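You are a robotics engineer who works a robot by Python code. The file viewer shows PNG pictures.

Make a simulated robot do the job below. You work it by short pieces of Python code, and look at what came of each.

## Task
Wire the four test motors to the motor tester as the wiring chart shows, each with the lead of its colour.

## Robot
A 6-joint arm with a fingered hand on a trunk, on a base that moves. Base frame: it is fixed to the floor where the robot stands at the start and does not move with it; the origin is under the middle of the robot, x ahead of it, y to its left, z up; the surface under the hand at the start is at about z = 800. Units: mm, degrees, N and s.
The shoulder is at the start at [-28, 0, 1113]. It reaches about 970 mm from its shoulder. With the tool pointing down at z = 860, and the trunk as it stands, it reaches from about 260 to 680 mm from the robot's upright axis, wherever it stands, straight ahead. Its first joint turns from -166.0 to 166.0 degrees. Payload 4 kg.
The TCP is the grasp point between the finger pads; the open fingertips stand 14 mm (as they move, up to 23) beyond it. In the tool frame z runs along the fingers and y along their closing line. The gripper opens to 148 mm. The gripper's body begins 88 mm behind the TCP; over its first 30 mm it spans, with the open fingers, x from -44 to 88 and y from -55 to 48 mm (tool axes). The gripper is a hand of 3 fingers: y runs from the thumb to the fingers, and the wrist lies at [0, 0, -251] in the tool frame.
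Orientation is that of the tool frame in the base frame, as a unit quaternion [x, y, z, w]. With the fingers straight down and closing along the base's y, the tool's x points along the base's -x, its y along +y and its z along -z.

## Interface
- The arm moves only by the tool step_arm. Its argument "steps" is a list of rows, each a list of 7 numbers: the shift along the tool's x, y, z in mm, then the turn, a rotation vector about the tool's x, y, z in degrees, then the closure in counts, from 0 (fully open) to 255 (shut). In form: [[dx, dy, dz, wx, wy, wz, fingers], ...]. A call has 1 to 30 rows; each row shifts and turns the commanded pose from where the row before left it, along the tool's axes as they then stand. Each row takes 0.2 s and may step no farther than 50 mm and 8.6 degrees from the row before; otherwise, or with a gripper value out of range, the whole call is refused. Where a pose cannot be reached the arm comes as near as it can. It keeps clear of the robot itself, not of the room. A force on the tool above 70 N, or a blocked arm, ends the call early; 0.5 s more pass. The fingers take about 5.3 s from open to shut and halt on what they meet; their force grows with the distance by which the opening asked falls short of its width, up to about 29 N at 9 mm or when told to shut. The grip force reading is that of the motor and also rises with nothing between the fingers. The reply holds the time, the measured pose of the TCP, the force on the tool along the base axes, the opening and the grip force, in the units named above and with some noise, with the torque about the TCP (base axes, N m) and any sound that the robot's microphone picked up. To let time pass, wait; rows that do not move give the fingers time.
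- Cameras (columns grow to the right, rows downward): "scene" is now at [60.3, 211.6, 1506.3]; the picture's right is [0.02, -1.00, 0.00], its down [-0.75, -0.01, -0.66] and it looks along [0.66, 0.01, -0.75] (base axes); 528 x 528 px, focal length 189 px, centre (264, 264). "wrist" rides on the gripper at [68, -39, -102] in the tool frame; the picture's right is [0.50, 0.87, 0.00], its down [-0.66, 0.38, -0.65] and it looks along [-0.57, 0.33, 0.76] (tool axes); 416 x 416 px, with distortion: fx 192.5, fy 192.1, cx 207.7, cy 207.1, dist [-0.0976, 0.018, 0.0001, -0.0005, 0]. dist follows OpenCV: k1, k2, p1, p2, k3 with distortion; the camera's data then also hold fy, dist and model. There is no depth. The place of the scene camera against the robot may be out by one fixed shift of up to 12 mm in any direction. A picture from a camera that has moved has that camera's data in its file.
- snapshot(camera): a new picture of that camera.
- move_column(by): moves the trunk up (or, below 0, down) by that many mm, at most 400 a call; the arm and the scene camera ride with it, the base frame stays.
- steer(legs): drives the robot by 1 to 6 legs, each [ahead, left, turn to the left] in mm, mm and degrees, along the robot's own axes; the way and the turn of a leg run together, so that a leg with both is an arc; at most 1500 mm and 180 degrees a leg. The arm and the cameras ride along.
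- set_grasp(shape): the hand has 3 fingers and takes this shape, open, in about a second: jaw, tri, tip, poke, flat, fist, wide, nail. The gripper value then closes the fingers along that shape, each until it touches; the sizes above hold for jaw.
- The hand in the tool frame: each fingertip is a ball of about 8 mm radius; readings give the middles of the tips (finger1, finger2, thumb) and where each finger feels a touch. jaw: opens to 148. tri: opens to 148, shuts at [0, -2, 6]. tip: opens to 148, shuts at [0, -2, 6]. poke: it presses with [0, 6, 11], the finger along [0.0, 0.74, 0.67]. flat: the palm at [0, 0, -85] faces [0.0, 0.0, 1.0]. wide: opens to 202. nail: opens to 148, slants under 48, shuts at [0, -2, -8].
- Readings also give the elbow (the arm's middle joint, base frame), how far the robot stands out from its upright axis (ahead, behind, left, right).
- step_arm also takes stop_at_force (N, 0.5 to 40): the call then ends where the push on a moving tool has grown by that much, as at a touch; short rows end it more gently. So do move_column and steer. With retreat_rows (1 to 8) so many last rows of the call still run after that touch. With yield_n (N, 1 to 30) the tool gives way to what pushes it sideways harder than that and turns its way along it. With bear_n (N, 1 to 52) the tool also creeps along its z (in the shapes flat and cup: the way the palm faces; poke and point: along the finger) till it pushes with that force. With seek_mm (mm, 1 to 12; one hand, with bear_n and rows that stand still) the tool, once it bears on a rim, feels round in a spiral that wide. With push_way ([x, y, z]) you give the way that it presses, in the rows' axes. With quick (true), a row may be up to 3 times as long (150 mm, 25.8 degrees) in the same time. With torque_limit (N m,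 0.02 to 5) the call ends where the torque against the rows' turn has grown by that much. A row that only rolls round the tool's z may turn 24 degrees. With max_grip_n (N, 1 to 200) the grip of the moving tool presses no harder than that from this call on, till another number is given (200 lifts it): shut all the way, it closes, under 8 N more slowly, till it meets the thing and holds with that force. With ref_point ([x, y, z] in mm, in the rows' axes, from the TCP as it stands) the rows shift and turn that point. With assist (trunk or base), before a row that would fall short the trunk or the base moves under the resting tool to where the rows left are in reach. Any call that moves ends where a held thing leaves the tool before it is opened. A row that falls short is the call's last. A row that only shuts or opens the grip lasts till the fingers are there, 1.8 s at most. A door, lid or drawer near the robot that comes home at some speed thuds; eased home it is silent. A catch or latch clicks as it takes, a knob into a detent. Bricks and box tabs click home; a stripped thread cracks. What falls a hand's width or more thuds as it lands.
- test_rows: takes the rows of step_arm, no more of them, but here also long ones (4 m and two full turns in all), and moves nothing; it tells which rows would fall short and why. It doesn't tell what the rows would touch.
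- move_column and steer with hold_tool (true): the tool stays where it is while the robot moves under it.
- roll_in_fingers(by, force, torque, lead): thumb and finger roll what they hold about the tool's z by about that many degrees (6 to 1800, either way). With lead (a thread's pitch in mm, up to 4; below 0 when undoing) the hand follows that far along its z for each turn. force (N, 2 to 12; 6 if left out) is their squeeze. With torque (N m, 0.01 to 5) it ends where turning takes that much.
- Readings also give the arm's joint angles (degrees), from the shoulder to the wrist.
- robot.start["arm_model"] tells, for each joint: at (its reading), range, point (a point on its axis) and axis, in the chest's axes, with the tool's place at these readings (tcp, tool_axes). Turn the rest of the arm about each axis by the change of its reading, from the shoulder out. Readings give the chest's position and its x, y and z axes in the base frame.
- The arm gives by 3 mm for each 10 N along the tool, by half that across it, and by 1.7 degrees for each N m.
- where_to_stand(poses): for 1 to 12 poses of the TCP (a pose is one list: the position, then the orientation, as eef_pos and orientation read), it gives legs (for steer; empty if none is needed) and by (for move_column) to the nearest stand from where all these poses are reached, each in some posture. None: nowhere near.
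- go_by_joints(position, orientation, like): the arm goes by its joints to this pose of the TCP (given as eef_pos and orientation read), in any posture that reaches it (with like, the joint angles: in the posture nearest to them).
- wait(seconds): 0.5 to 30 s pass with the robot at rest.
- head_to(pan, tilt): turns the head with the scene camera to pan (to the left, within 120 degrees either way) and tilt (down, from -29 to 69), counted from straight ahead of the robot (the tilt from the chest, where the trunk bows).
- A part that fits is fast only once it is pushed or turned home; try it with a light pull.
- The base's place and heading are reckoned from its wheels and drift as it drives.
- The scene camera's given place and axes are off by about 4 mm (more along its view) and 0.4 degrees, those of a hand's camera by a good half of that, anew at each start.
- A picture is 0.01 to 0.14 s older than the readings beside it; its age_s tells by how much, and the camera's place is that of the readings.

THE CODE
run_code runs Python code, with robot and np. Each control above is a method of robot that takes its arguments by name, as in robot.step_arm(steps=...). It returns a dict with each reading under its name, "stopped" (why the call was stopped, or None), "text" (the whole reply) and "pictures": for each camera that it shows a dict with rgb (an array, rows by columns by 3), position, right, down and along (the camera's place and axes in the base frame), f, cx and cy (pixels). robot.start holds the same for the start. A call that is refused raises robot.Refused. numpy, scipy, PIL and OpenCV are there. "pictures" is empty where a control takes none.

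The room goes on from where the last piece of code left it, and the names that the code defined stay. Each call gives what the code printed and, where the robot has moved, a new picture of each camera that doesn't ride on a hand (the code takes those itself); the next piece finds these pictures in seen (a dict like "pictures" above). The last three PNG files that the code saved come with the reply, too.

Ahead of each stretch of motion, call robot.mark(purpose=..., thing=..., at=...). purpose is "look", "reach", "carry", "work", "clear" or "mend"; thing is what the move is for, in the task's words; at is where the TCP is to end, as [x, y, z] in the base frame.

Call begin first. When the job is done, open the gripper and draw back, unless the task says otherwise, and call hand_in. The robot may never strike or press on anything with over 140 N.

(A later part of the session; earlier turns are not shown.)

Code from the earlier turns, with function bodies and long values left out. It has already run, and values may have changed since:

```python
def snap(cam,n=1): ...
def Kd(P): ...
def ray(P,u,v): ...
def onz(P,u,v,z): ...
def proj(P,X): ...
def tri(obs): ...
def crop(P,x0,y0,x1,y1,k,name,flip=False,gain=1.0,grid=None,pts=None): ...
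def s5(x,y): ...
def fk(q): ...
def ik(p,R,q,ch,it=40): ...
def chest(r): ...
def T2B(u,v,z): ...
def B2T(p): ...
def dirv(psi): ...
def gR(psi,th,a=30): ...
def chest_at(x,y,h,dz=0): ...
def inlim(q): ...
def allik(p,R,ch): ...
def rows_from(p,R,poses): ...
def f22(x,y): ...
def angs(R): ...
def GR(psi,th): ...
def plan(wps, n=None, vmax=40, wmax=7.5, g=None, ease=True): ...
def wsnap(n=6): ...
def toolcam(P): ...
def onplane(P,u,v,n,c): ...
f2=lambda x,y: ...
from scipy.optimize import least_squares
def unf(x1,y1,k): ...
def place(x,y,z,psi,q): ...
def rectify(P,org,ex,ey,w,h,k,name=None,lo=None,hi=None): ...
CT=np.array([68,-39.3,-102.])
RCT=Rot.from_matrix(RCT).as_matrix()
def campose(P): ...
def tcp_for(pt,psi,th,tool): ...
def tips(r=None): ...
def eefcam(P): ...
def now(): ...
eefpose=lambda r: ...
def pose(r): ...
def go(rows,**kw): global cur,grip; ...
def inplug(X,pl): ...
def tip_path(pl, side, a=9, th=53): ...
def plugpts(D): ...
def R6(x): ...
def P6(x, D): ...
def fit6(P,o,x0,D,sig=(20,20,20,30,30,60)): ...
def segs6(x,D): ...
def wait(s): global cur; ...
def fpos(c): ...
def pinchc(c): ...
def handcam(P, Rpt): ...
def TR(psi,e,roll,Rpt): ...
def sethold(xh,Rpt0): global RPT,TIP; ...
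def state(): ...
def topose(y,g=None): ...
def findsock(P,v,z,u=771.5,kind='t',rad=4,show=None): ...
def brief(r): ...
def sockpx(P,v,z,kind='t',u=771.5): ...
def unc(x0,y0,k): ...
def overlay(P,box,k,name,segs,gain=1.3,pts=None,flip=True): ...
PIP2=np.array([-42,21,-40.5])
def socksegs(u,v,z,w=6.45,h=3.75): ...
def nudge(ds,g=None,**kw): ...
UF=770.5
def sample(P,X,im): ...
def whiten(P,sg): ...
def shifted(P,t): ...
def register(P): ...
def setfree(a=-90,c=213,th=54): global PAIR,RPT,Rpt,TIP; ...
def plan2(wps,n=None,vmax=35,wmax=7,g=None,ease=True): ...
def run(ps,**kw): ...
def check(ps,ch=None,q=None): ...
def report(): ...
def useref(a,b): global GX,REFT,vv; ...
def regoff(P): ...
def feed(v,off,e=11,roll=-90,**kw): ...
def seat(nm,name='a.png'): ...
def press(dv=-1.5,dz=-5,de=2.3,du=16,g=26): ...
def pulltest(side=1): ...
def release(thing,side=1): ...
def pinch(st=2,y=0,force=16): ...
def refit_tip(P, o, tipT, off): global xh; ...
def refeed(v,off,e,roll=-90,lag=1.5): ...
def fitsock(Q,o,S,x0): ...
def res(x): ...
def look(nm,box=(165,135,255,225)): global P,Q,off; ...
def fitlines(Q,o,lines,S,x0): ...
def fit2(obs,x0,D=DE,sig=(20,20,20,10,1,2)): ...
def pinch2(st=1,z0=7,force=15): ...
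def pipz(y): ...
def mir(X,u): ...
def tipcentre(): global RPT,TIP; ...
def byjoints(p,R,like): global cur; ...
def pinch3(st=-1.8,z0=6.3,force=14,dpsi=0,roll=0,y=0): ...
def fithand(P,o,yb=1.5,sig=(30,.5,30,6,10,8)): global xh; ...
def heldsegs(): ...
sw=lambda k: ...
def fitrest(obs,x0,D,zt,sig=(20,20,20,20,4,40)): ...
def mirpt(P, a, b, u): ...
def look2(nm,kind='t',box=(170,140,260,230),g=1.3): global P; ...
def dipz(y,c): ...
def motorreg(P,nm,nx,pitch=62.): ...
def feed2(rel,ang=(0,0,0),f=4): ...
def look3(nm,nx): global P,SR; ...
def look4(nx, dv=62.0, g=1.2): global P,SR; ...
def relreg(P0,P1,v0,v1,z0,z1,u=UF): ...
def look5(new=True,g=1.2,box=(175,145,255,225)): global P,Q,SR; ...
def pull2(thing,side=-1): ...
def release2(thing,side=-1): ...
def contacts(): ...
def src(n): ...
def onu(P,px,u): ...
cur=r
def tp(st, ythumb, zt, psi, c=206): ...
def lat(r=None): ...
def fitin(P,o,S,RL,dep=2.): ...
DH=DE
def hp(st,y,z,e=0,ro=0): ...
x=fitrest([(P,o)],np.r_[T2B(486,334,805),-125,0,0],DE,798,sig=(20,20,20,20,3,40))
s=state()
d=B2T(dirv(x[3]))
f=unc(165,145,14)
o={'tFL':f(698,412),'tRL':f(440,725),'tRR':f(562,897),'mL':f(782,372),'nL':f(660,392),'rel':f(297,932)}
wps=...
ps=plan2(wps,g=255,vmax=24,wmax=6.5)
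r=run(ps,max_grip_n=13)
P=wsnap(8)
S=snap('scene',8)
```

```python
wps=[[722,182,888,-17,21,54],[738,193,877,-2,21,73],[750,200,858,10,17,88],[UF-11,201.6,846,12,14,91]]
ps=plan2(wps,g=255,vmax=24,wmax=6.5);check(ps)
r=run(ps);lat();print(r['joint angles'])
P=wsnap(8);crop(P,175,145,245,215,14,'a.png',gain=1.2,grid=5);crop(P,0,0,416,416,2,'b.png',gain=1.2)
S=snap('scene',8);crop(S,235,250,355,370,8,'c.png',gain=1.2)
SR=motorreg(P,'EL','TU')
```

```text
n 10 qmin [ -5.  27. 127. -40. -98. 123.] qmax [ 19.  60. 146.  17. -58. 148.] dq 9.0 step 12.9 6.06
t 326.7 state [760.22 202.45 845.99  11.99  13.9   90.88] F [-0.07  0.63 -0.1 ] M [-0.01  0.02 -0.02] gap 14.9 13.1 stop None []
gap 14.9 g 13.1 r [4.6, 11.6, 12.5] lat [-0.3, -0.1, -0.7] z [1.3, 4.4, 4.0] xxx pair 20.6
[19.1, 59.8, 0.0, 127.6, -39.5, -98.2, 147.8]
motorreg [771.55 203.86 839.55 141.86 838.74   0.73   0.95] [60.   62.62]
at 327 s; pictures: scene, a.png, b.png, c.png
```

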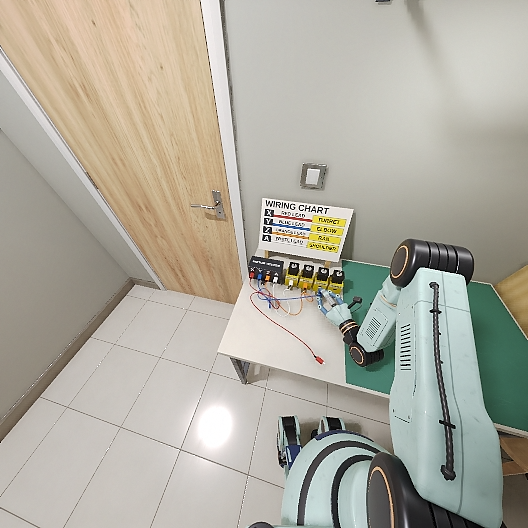

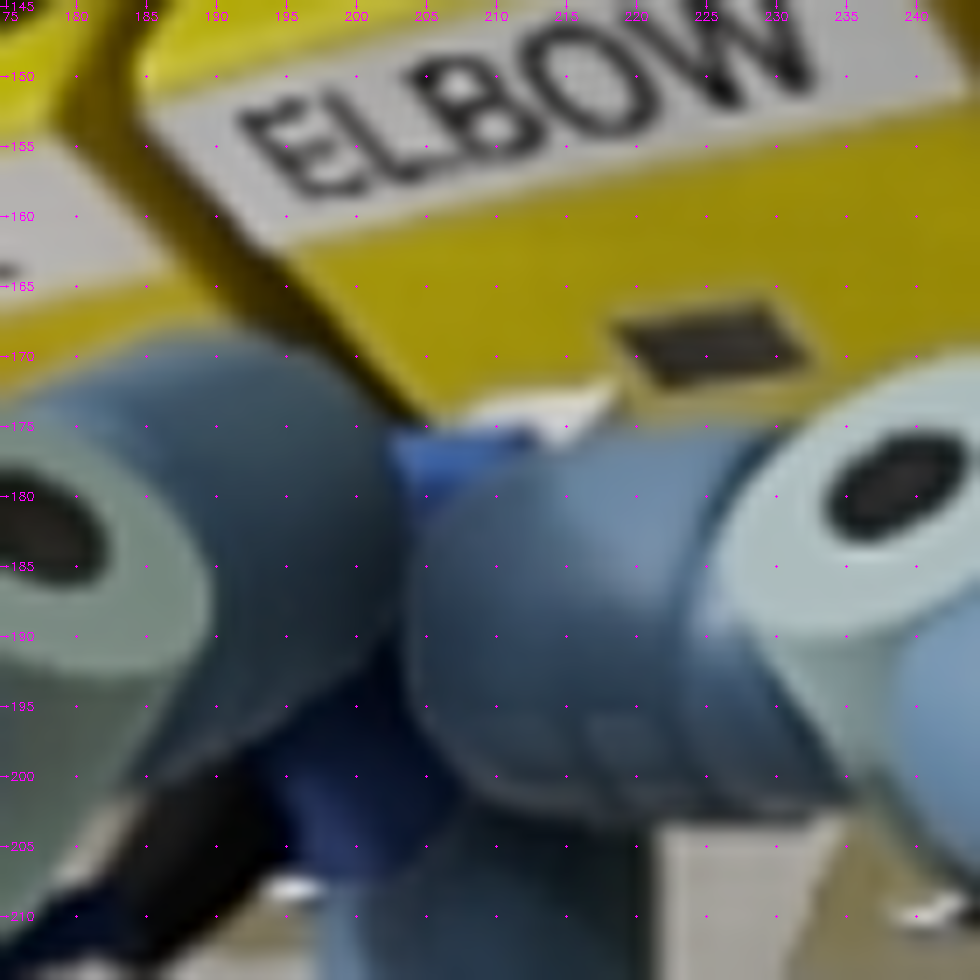

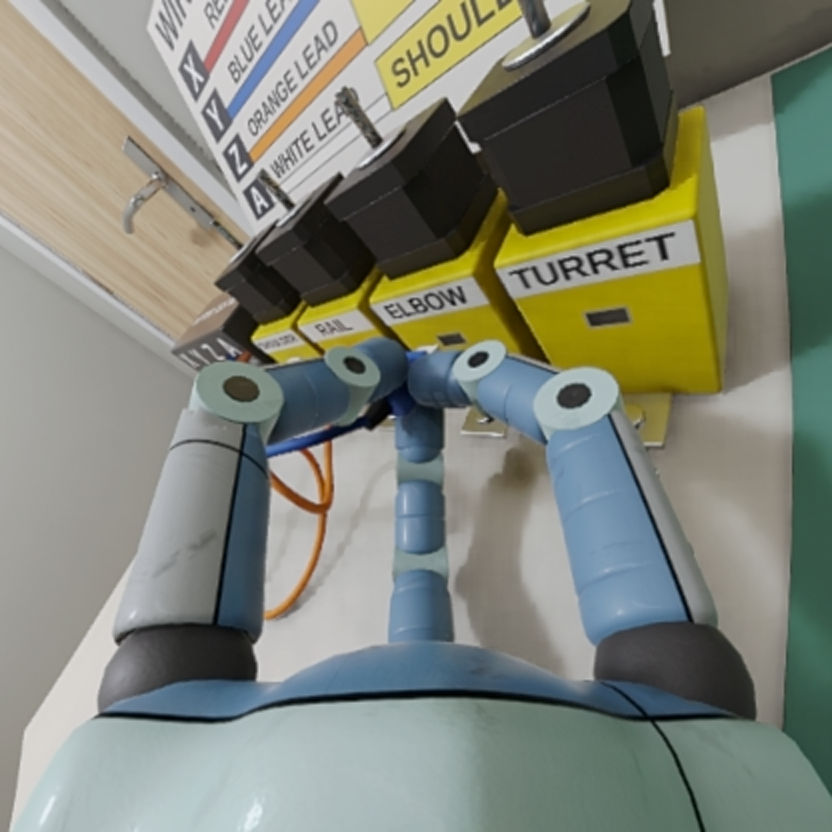

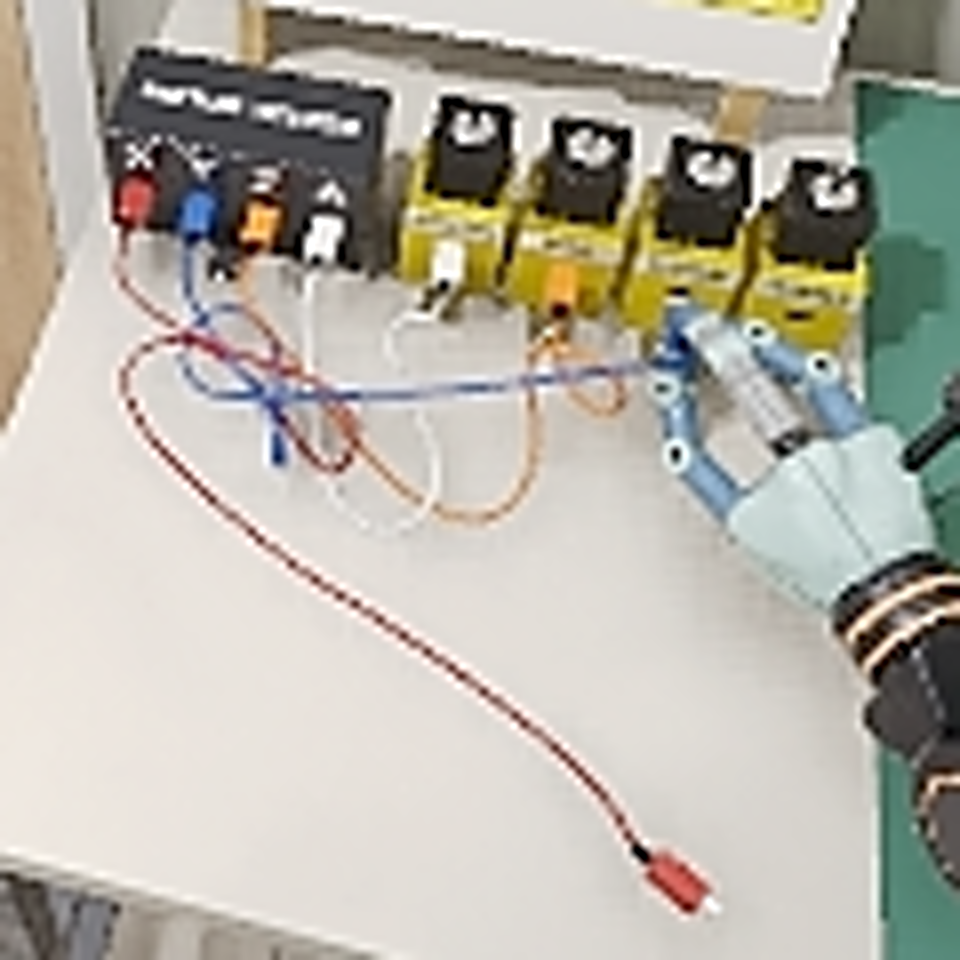

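```python
wps=[[748,180,851,10,14,88],[715,136,855,6,14,85],[698,140,851,6,14,85],[715,185,847,10,14,89],[745,202,846,12,14,91],[UF-10,203.5,845,12,14,91]]
ps=plan2(wps,g=255,vmax=16,wmax=5);check(ps)
print([B2T(p+R@PIP2).round().tolist() for p,R,_ in ps[::2]])
r=run(ps);lat()
P=wsnap(8);crop(P,175,150,245,220,14,'a.png',gain=1.7,grid=5);crop(P,0,0,416,416,2,'b.png',gain=1.2)
S=snap('scene',8);crop(S,235,250,355,370,8,'c.png',gain=1.2)
SR=motorreg(P,'EL','TU')
```

```text
n 15 qmin [  19.   58.  127.  -45. -103.  136.] qmax [ 29.  61. 138. -39. -98. 148.] dq 2.0 step 15.3 1.69
[[679.0, 190.0, 821.0], [666.0, 168.0, 826.0], [651.0, 143.0, 829.0], [626.0, 133.0, 829.0], [624.0, 156.0, 823.0], [638.0, 181.0, 821.0], [666.0, 194.0, 820.0], [681.0, 195.0, 819.0]]
t 330.2 state [759.29 202.43 846.34  12.21  14.18  90.91] F [ 0.52 -0.42  1.  ] M [ 0.    0.   -0.01] gap 14.9 13.1 stop None []
gap 14.9 g 13.1 r [4.6, 11.6, 14.0] lat [-0.3, -0.1, 0.3] z [1.3, 4.4, 5.0] xxx pair 22.4
motorreg [770.21 202.45 841.02 140.45 840.39   0.89   0.95] [60.88 63.5 ]
at 330 s; pictures: scene, a.png, b.png, c.png
```

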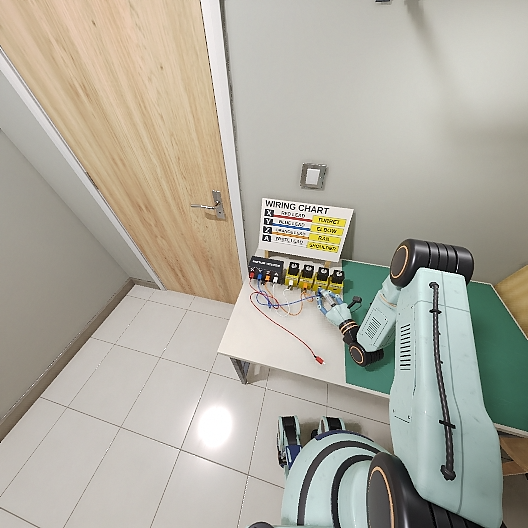

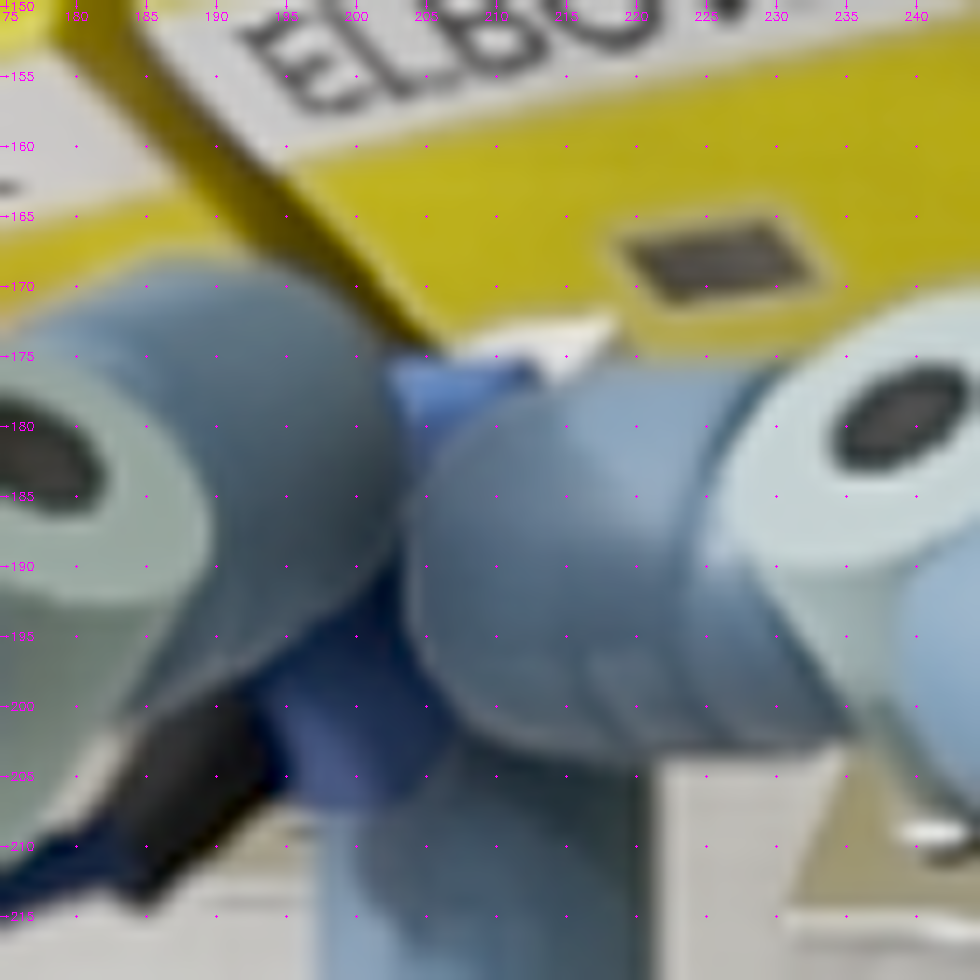

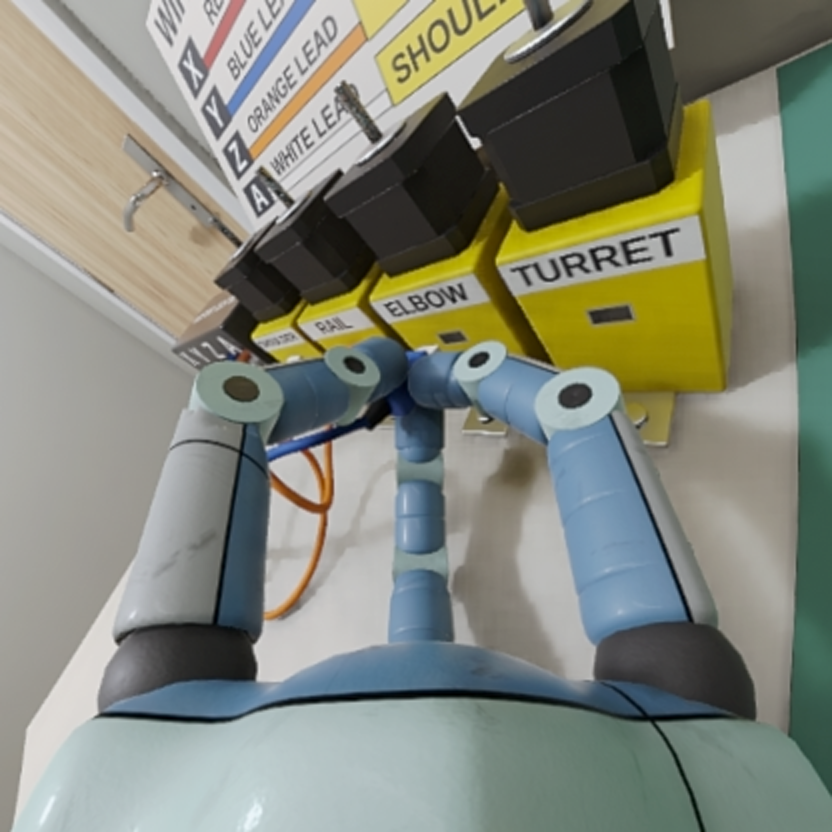

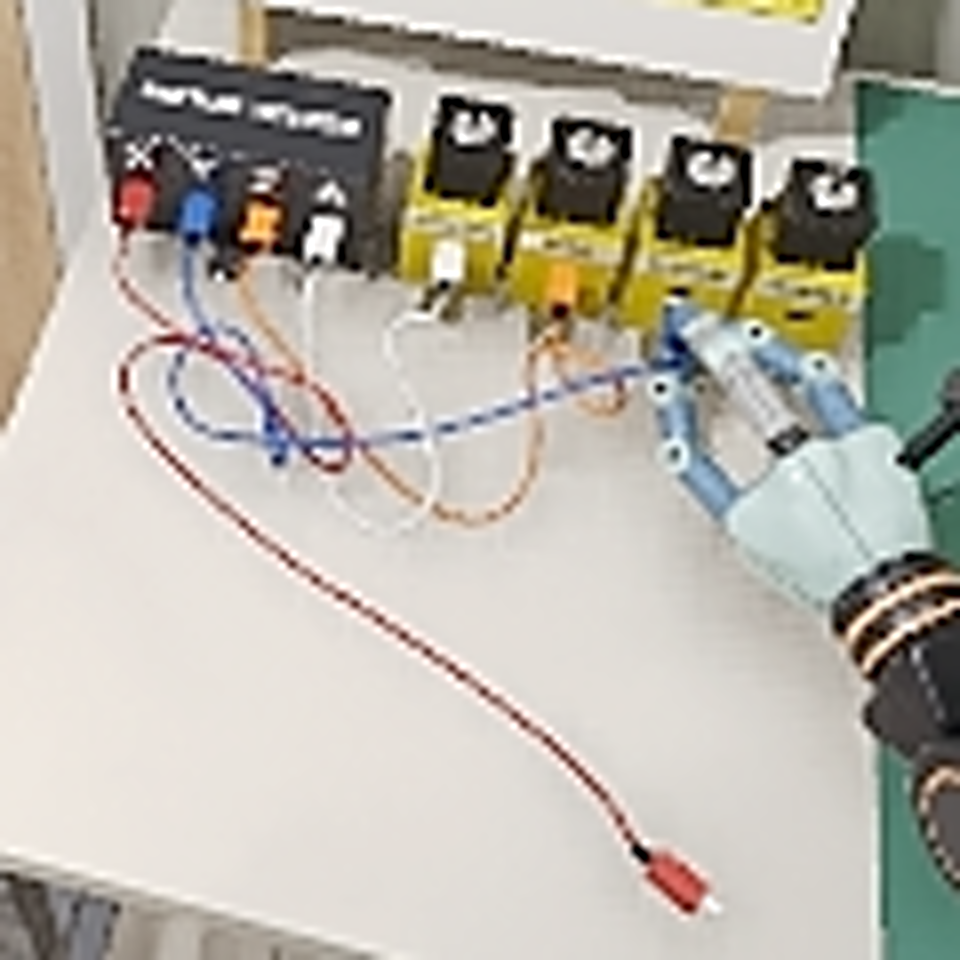

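```python
f=unc(175,150,14)
o={'tFL':f(532,350),'tRL':f(268,682),'tRR':f(375,825),'mL':f(625,310),'nL':f(492,323),'rel':f(122,872)}
for yb in (0,1.5,.6):
    fithand(P,o,yb=yb,sig=(30,.5,30,15,10,15));contacts();print(state(),state()[:3]-SR)
overlay(P,(175,150,245,220),14,'a.png',heldsegs()+socksegs(*SR),flip=False,gain=1.6)
s=state();print(pipz([*(SR+[2,0,0]),12,s[4],s[5]]))
```

```text
fit [ -6.69  -0.15 -12.02  -5.67   1.55   1.97] sd [0.41 0.44 0.69 0.51 0.65 1.37] maxres 1.715800900052784
tips [[3.7, 0.3, 2.9], [0.2, -10.1, -7.2], [0.1, 12.3, -8.4]] touch [[7.4, -3.5, -4.0], [1.0, -5.3, -7.5], [-0.9, 6.0, -7.7]]
in plug: tips [[11.1, 1.8, 16.2], [8.9, -9.3, 6.4], [6.6, 12.9, 4.4]] touch [[15.3, -1.9, 9.5], [9.2, -4.4, 5.9], [6.2, 6.6, 5.2]]
[759.23 204.07 846.62  10.18  13.24  93.55] [-10.98   1.62   5.6 ]
fit [ -7.63   0.99 -10.39  -6.32   2.42   2.11] sd [0.41 0.44 0.69 0.5  0.64 1.35] maxres 1.9236090054322403
tips [[3.7, 0.3, 2.9], [0.2, -10.1, -7.2], [0.1, 12.3, -8.4]] touch [[7.4, -3.5, -4.0], [1.0, -5.3, -7.5], [-0.9, 6.0, -7.7]]
in plug: tips [[11.9, 0.8, 14.8], [10.0, -10.3, 5.0], [7.5, 11.9, 2.9]] touch [[16.3, -2.8, 8.2], [10.2, -5.4, 4.5], [7.1, 5.6, 3.8]]
[758.27 202.99 847.5   11.1   13.86  93.92] [-11.94   0.55   6.48]
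fit [ -7.07   0.31 -11.37  -5.94   1.9    2.03] sd [0.41 0.44 0.69 0.5  0.65 1.36] maxres 1.798221234631967
tips [[3.7, 0.3, 2.9], [0.2, -10.1, -7.2], [0.1, 12.3, -8.4]] touch [[7.4, -3.5, -4.0], [1.0, -5.3, -7.5], [-0.9, 6.0, -7.7]]
in plug: tips [[11.4, 1.4, 15.6], [9.3, -9.7, 5.8], [6.9, 12.5, 3.8]] touch [[15.7, -2.3, 8.9], [9.6, -4.8, 5.4], [6.5, 6.2, 4.6]]
[758.85 203.64 846.97  10.55  13.49  93.7 ] [-11.37   1.19   5.96]
[693.86 190.7  814.7 ]
at 330 s; pictures: a.png
```

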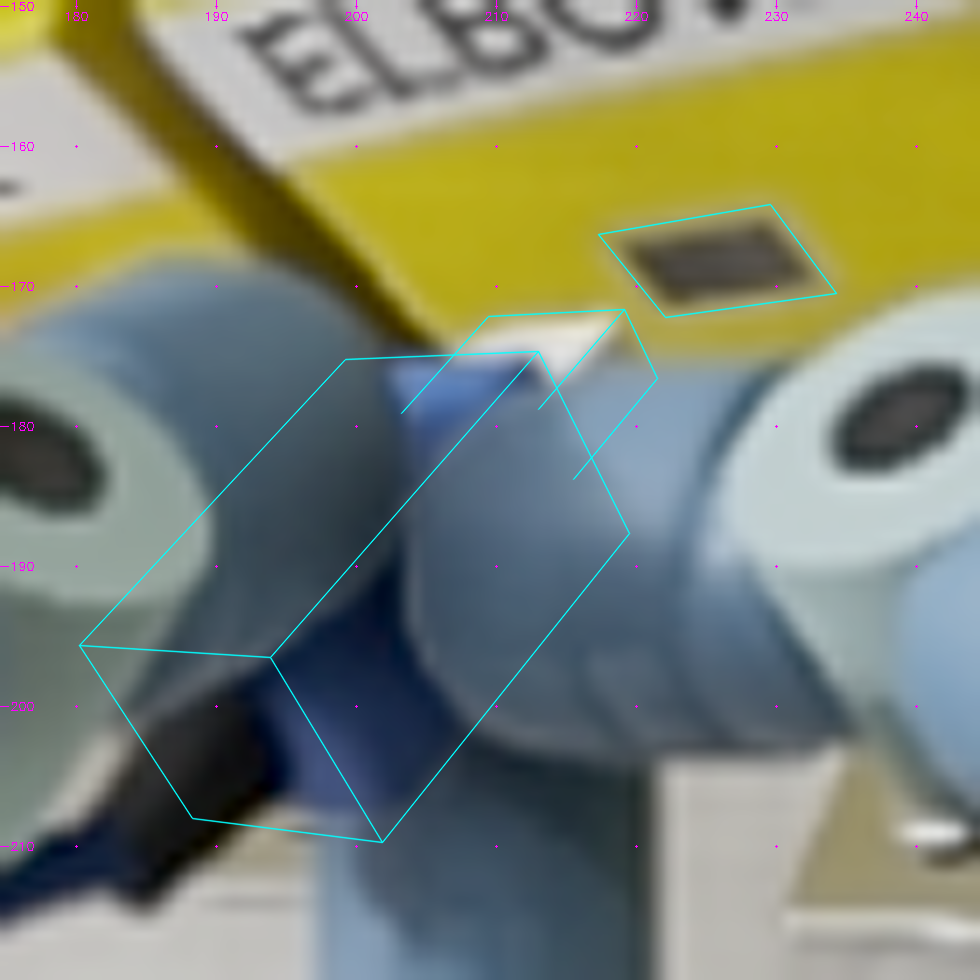

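```python
SR0=SR.copy();Pref=P;VR=(-86,24);RL=90
robot.mark(purpose='work',thing='blue lead, plug into ELBOW motor',at=topose([*(SR+[9,0,0]),12,13,92])[0].tolist())
r=feed2([-11.4,1.1,5.8],(1,-.5,-2),f=3.5)
look5();lat();print(state())
crop(P,197,157,232,192,28,'b.png',gain=1.3,grid=5)
```

```text
t 332.0 state [772.56 203.16 840.22  11.42  12.98  91.87] F [-1.53  0.02  0.  ] M [ 0.01  0.01 -0.01] gap 15.4 13.0 stop stopped in row 7: the force on the tool changed by as much as was asked; the commanded pose now lies on the row's line, as far along as the tool got []
relreg [-0.83 -1.08  1.27] rms 0.17
state [ 1.51 -0.36  0.47] tips [[-21.3, -15.5, 6.3], [-24.9, -4.6, -3.3], [-22.2, -3.3, 18.9]] [[4.0, 2.5, 0.3], [-10.0, 5.9, 4.4], [0.3, -14.0, 5.0]] [[-0.4, 3.2, 7.0], [-8.8, 1.8, 4.9], [-2.9, -8.8, 3.9]] pip [-76.64 -12.71 -26.16]
gap 15.4 g 13.0 r [4.7, 11.6, 14.0] lat [0.2, -0.1, 0.3] z [0.3, 4.4, 5.0] xxx pair 22.4
[772.56 203.16 840.22  11.42  12.98  91.87]
at 332 s; pictures: scene, a.png, b.png
```

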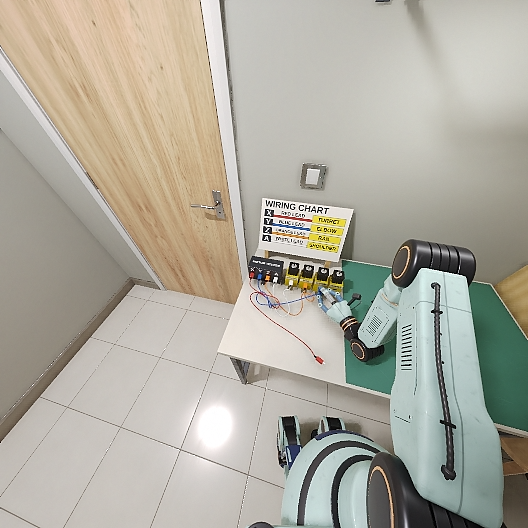

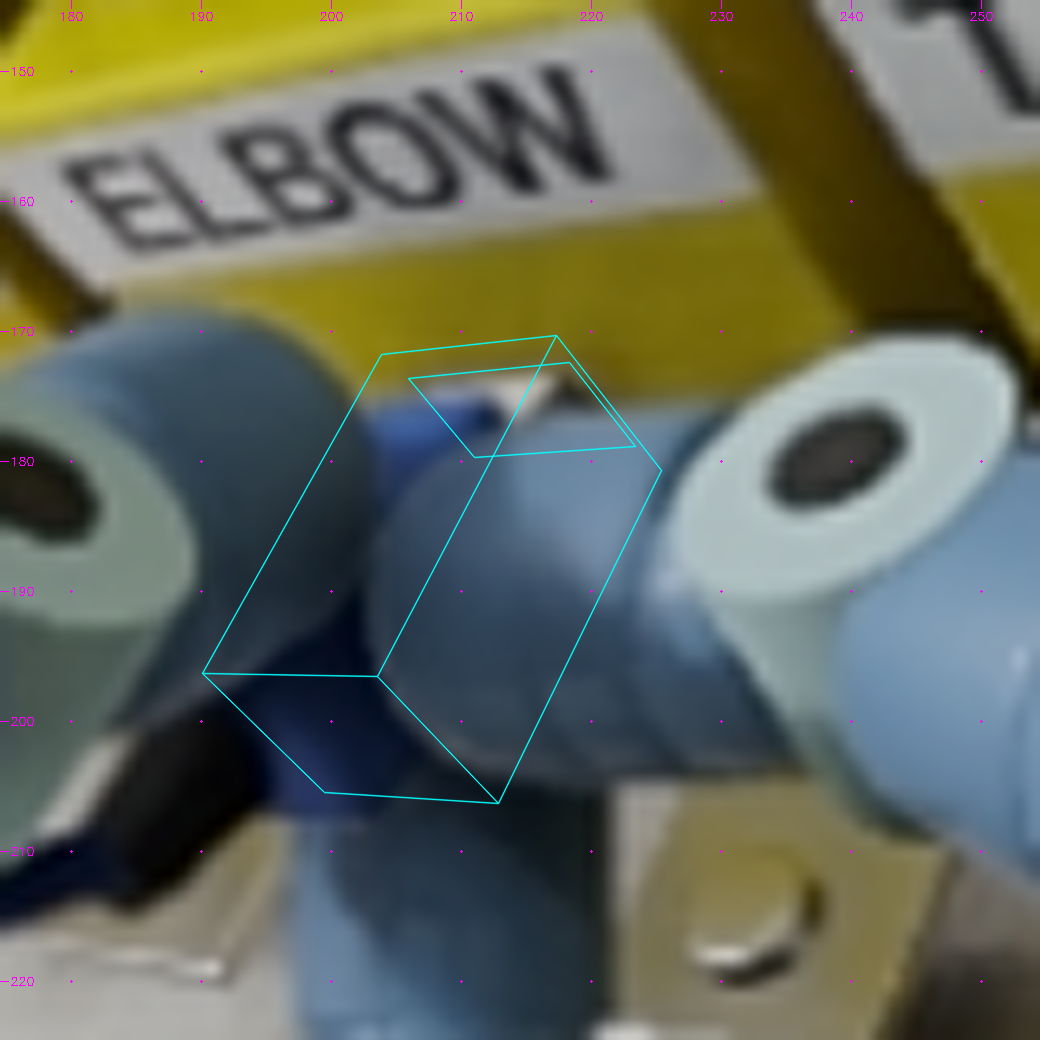

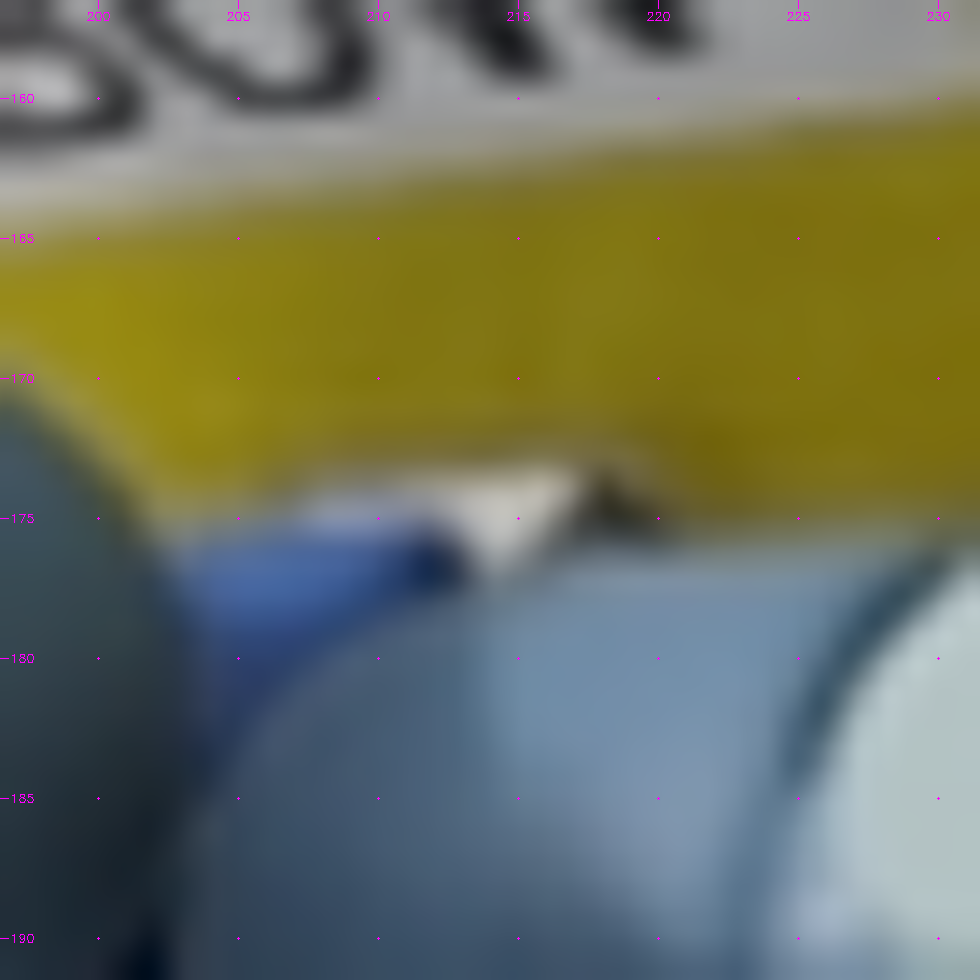

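```python
tipcentre();print(state())
r=nudge([(1.5,0,-1.5,0,.8,0),(2.3,0,-3.5,0,2,0),(2.7,0,-5.5,0,3.2,0),(3,0,-7.2,0,4.3,0),(3,0,-7.2,0,4.3,0)],max_grip_n=11)
look5();lat();print(state())
overlay(P,(175,150,235,210),16,'b.png',segs6([*T2B(*(SR-[31,0,0])),12,0,90],DH),flip=False,gain=1.6)
```

```text
[747.5  199.62 847.56   9.53   7.03  89.42]
t 333.5 state [748.41 197.98 841.2    9.82  10.65  89.53] F [-5.01 -0.98  5.3 ] M [ 0.08 -0.08  0.04] gap 16.1 11.1 stop None []
relreg [0.05 0.31 1.7 ] rms 0.16
state [-21.75  -4.16   1.88] tips [[-19.6, -15.7, 0.2], [-24.4, -4.8, -9.6], [-19.7, -3.5, 12.9]] [[4.0, 2.5, 0.3], [-10.5, 6.3, 4.0], [0.3, -14.0, 5.0]] [[-1.4, 3.2, 8.1], [-7.5, 1.2, 4.6], [-1.6, -10.1, 5.5]] pip [-76.84 -13.07 -28.72]
gap 16.1 g 11.1 r [4.7, 12.2, 14.0] lat [0.2, -0.2, 0.3] z [0.3, 4.0, 5.0] xxx pair 23.0
[748.41 197.98 841.2    9.82  10.65  89.53]
at 334 s; pictures: scene, a.png, b.png
```

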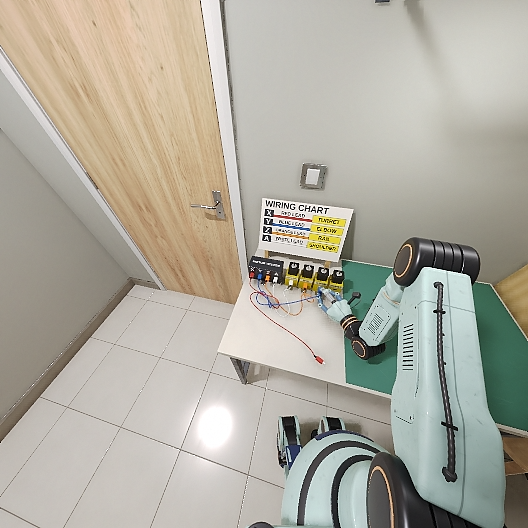

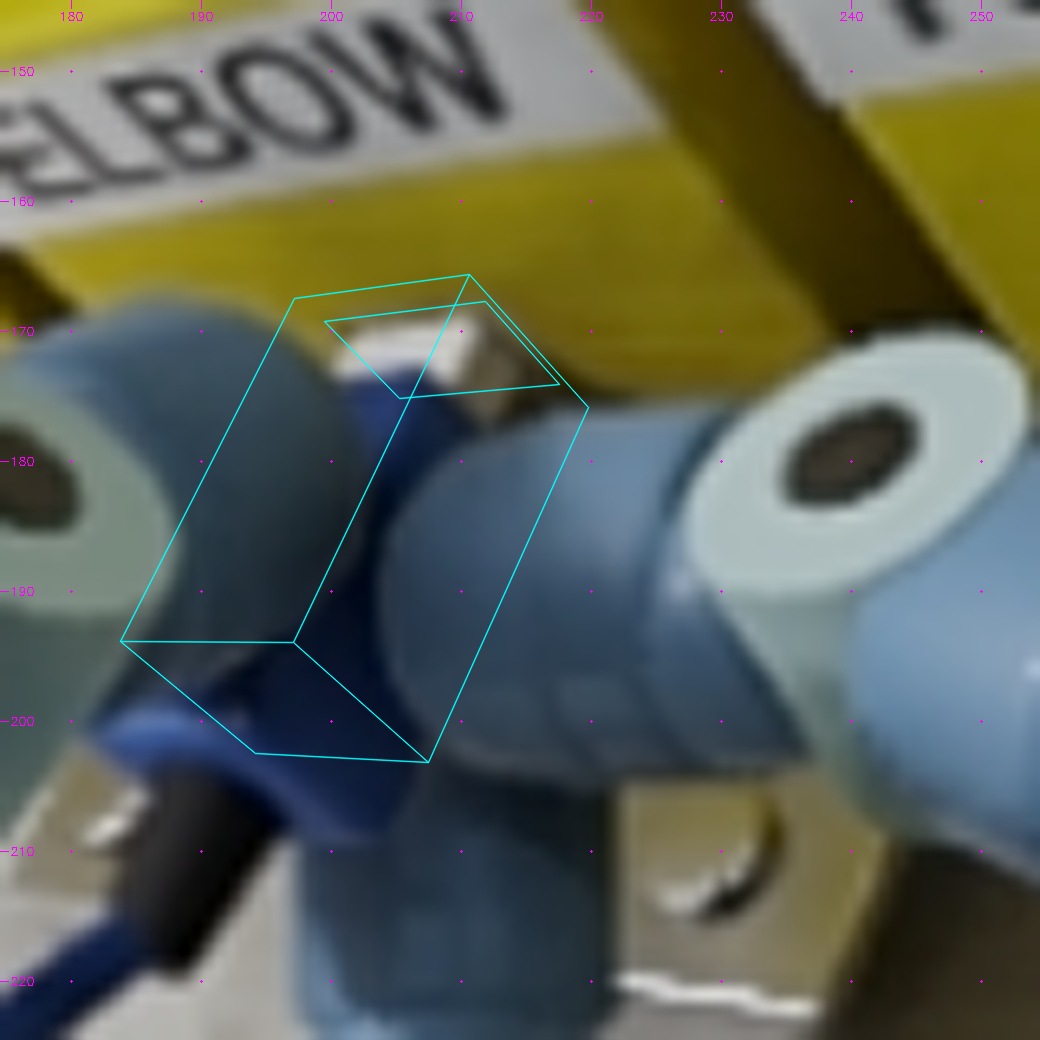

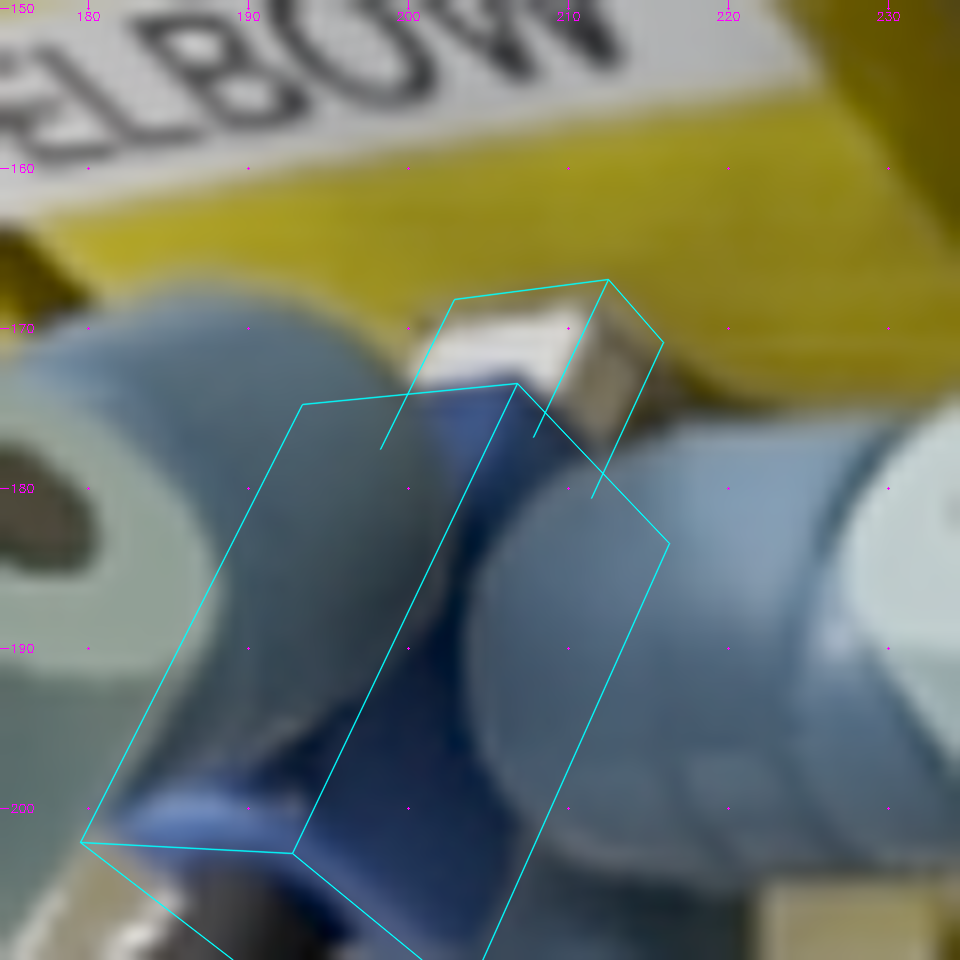

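```python
def slideback(tg=(-34.6,2.3,.6),ang=(0,11.5,93)):
    setfree(30,238);s=state();d=np.r_[SR+tg-s[:3],np.array(ang)-s[3:]];print('d',d)
    F=B2T(cur.get('mean force') or cur['force']);rl=np.r_[F*[.27,.2,.2],0,0,0]
    up=np.array([0,0,.6,0,1,0])
    ps=[topose(s+q,g) for q,g in [(rl*.6,255),(rl*.8+up*.5,222),(rl+up,222),(rl+d*.25+up*.8,222),(rl+d*.6+up*.5,222),(rl+d*.9,222),(rl+d,222)]]
    check(ps);print([B2T(p+R@PIP2)[2].round(1) for p,R,_ in ps]);return run(ps)
r=slideback()
look5();lat();print(state())
overlay(P,(175,145,235,205),16,'b.png',segs6([*T2B(*(SR-[31,0,0])),12,0,90],DH),flip=False,gain=1.6)
```

```text
d [-13.41   5.64  -0.07  -9.82   0.85   3.47]
n 7 qmin [  13.   59.  124.  -42. -101.  150.] qmax [ 20.  61. 130. -26. -91. 153.] dq 6.0 step 5.7 3.87
[np.float64(811.2), np.float64(812.2), np.float64(813.2), np.float64(812.9), np.float64(812.5), np.float64(811.8), np.float64(811.8)]
t 335.4 state [736.79 204.36 840.44  -0.15  12.21  92.76] F [-0.38 -0.33  0.6 ] M [ 0.02 -0.    0.  ] gap 19.2 0.0 stop None []
relreg [-0.56  0.94  1.02] rms 0.14
state [-33.98   2.85   0.44] tips [[-33.4, -11.3, -0.3], [-37.6, 2.8, -9.7], [-33.2, 2.3, 15.2]] [[6.2, 2.8, 0.7], [-10.6, 6.1, 4.0], [0.3, -16.7, 4.2]] [None, None, [-1.3, -9.0, 6.0]] pip [-90.9    5.26 -28.03]
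gap 19.2 g 0.0 r [6.8, 12.2, 16.7] lat [-0.7, 0.0, 0.3] z [0.7, 4.0, 4.2] --x pair 25.3
[736.79 204.36 840.44  -0.15  12.21  92.76]
at 335 s; pictures: scene, a.png, b.png
```

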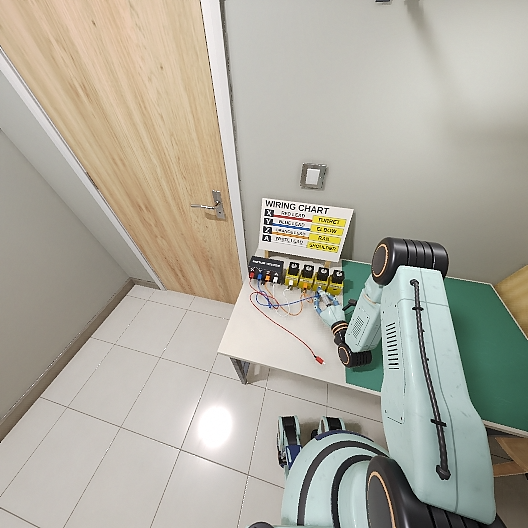

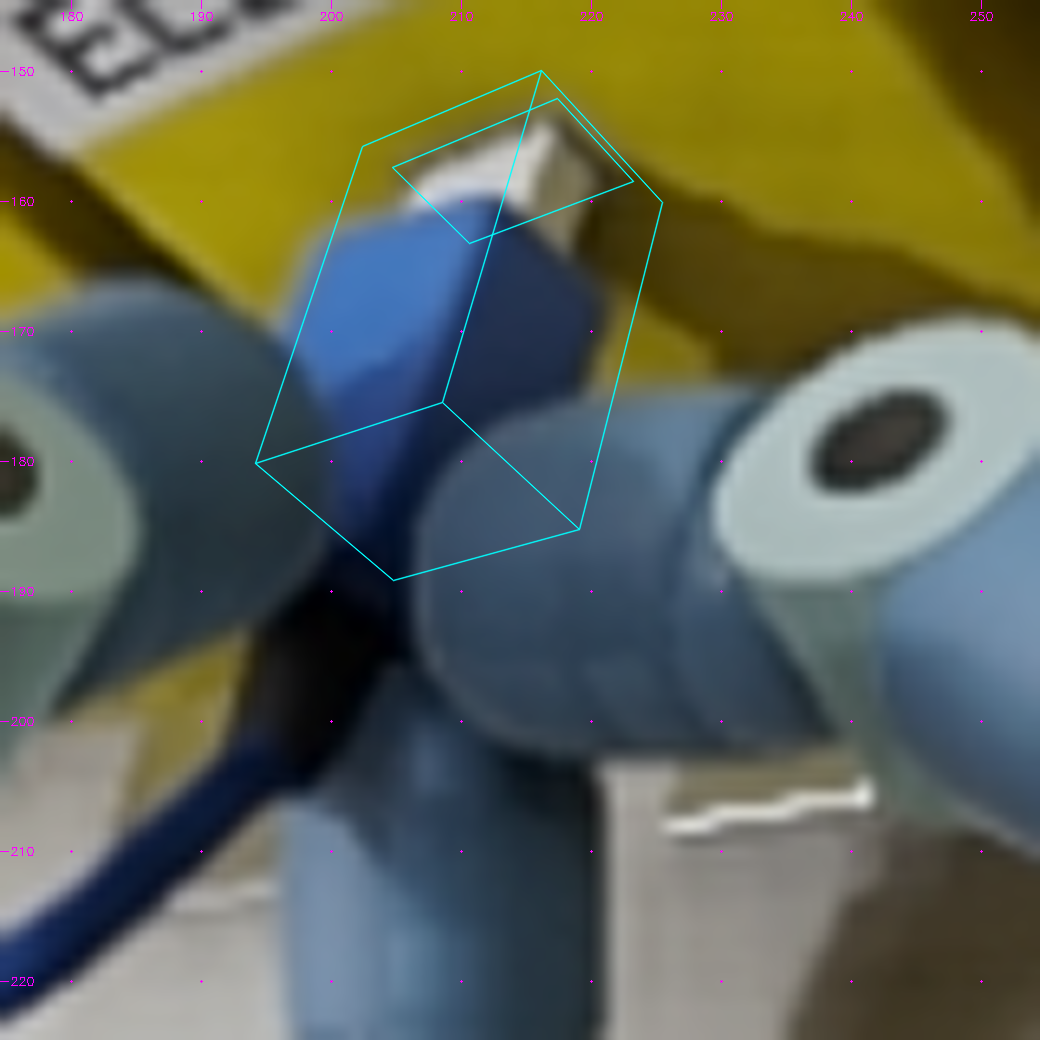

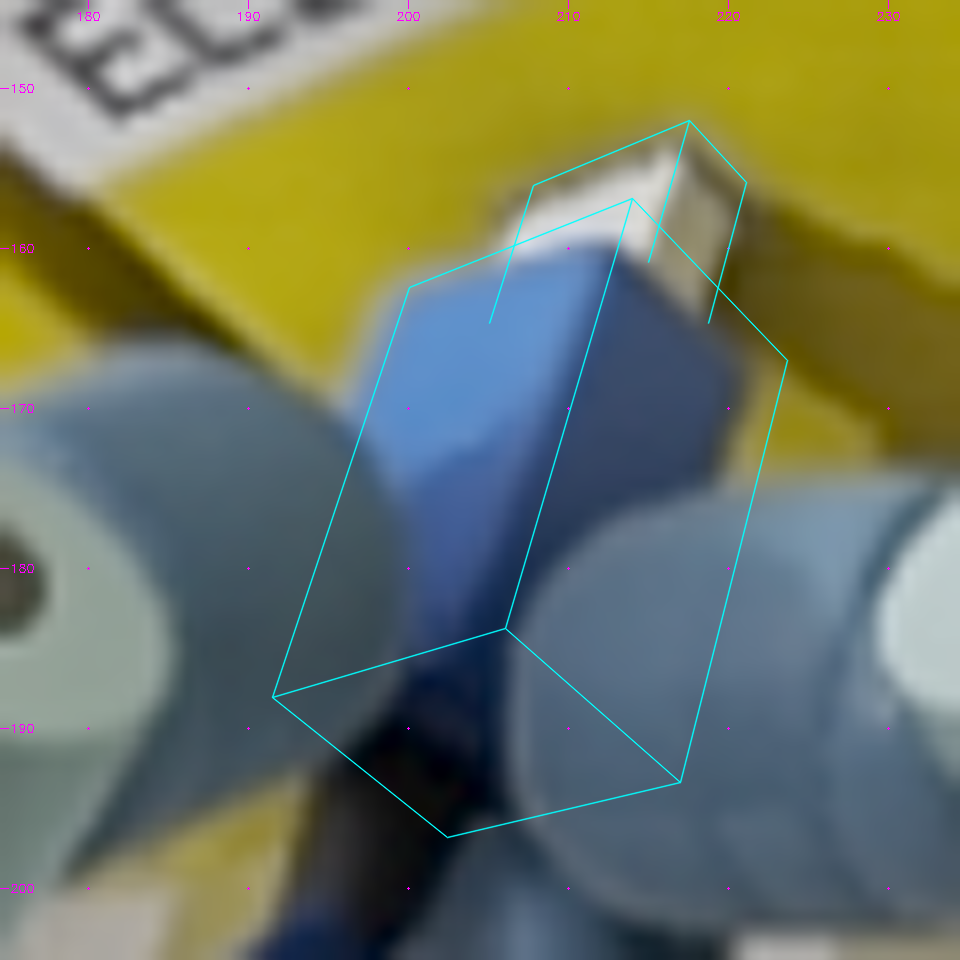

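```python
f=unc(175,145,16)
o={'tFL':f(608,235),'bFL':f(380,277),'tFR':f(755,368),'tRL':f(455,655),'rel':f(315,945)}
def fitin(P,o,S,RL,dep=2.,sd=.7):
    def res(x):
        M=P6(x,DH);t=B2T(x[:3]+R6(x)@[33,0,0])-S
        return np.r_[np.concatenate([proj(P,M[k])[0]-v for k,v in o.items()])/.5,(t-[dep,0,0])/[sd,.5,.4],(x[3:]-[12,0,RL])/[15,8,5]]
    s=least_squares(res,np.r_[T2B(*(S-[31,0,0])),12,0,RL]);x=s.x
    print('rear',B2T(x[:3])-S,'tip',B2T(x[:3]+R6(x)@[33,0,0])-S,x[3:],'maxres',np.abs(s.fun[:-6]).max()*.5)
    p,R=pose(cur);b=R@(RCT[:,0]*1.5-RCT[:,1]*.5)
    print('tips rel rear',[B2T(t+b-x[:3]).round(1) for t in tips()],'closed',[B2T(p+R@t+b-x[:3]).round(1) for t in fpos(238)])
    return x
x=fitin(P,o,SR,90,1,2)
overlay(P,(175,145,235,205),16,'b.png',segs6(x,DH),flip=False,gain=1.6)
```

```text
rear [-31.23   3.55   0.73] tip [1.62 0.43 0.34] [ 6.58  0.68 93.97] maxres 1.1634489188967905
tips rel rear [array([ -1.4, -16. ,  -1.8]), array([ -5.5,  -2. , -11.1]), array([-1.2, -2.4, 13.8])] closed [array([  5.3, -19.6,  -4.1]), array([ -4.3,  -0.9, -11.9]), array([ 0.4, -2.8,  9.9])]
at 335 s; pictures: b.png
```

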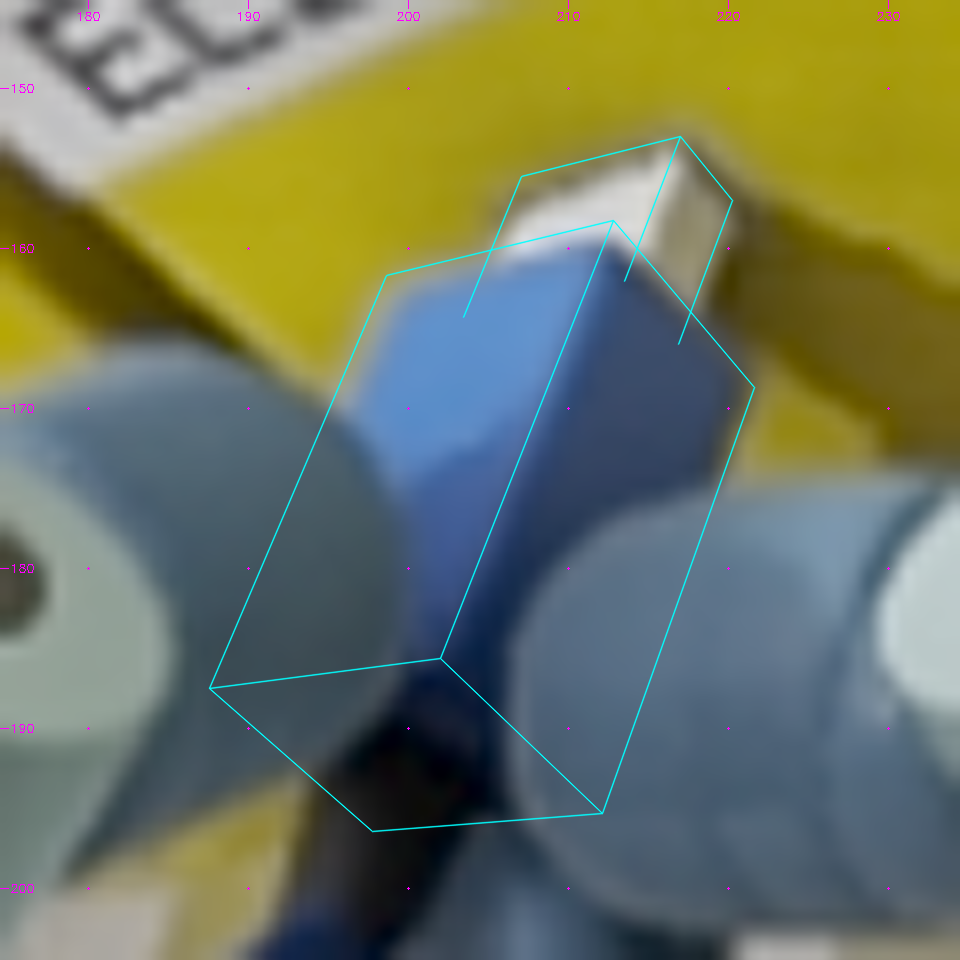

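```python
r=nudge([(1.5,-.5,0),(3,-1.8,-.3),(4,-3,-.6),(4,-3,-.6)])
look5();lat();print(state())
overlay(P,(175,145,235,205),16,'b.png',segs6([*T2B(*(SR-[31,0,0])),12,0,90],DH),flip=False,gain=1.6)
```

```text
t 336.4 state [739.17 203.03 840.34  -0.13  12.22  92.65] F [-0.3  -0.45  0.3 ] M [-0.02  0.01  0.04] gap 17.6 0.1 stop None []
relreg [ 0.69 -1.06  0.16] rms 0.13
state [-30.36  -0.48  -0.52] tips [[-29.7, -14.6, -1.2], [-33.9, 0.7, -11.7], [-29.0, -0.8, 15.1]] [[6.2, 2.8, 0.7], [-12.0, 6.6, 4.7], [0.7, -17.5, 4.6]] [None, [-8.8, 1.8, 5.0], [-3.2, -10.3, 6.6]] pip [-87.29   1.85 -28.95]
gap 17.6 g 0.1 r [6.8, 13.7, 17.5] lat [-0.7, 0.3, 0.7] z [0.7, 4.7, 4.6] -xx pair 27.2
[739.17 203.03 840.34  -0.13  12.22  92.65]
at 336 s; pictures: scene, a.png, b.png
```

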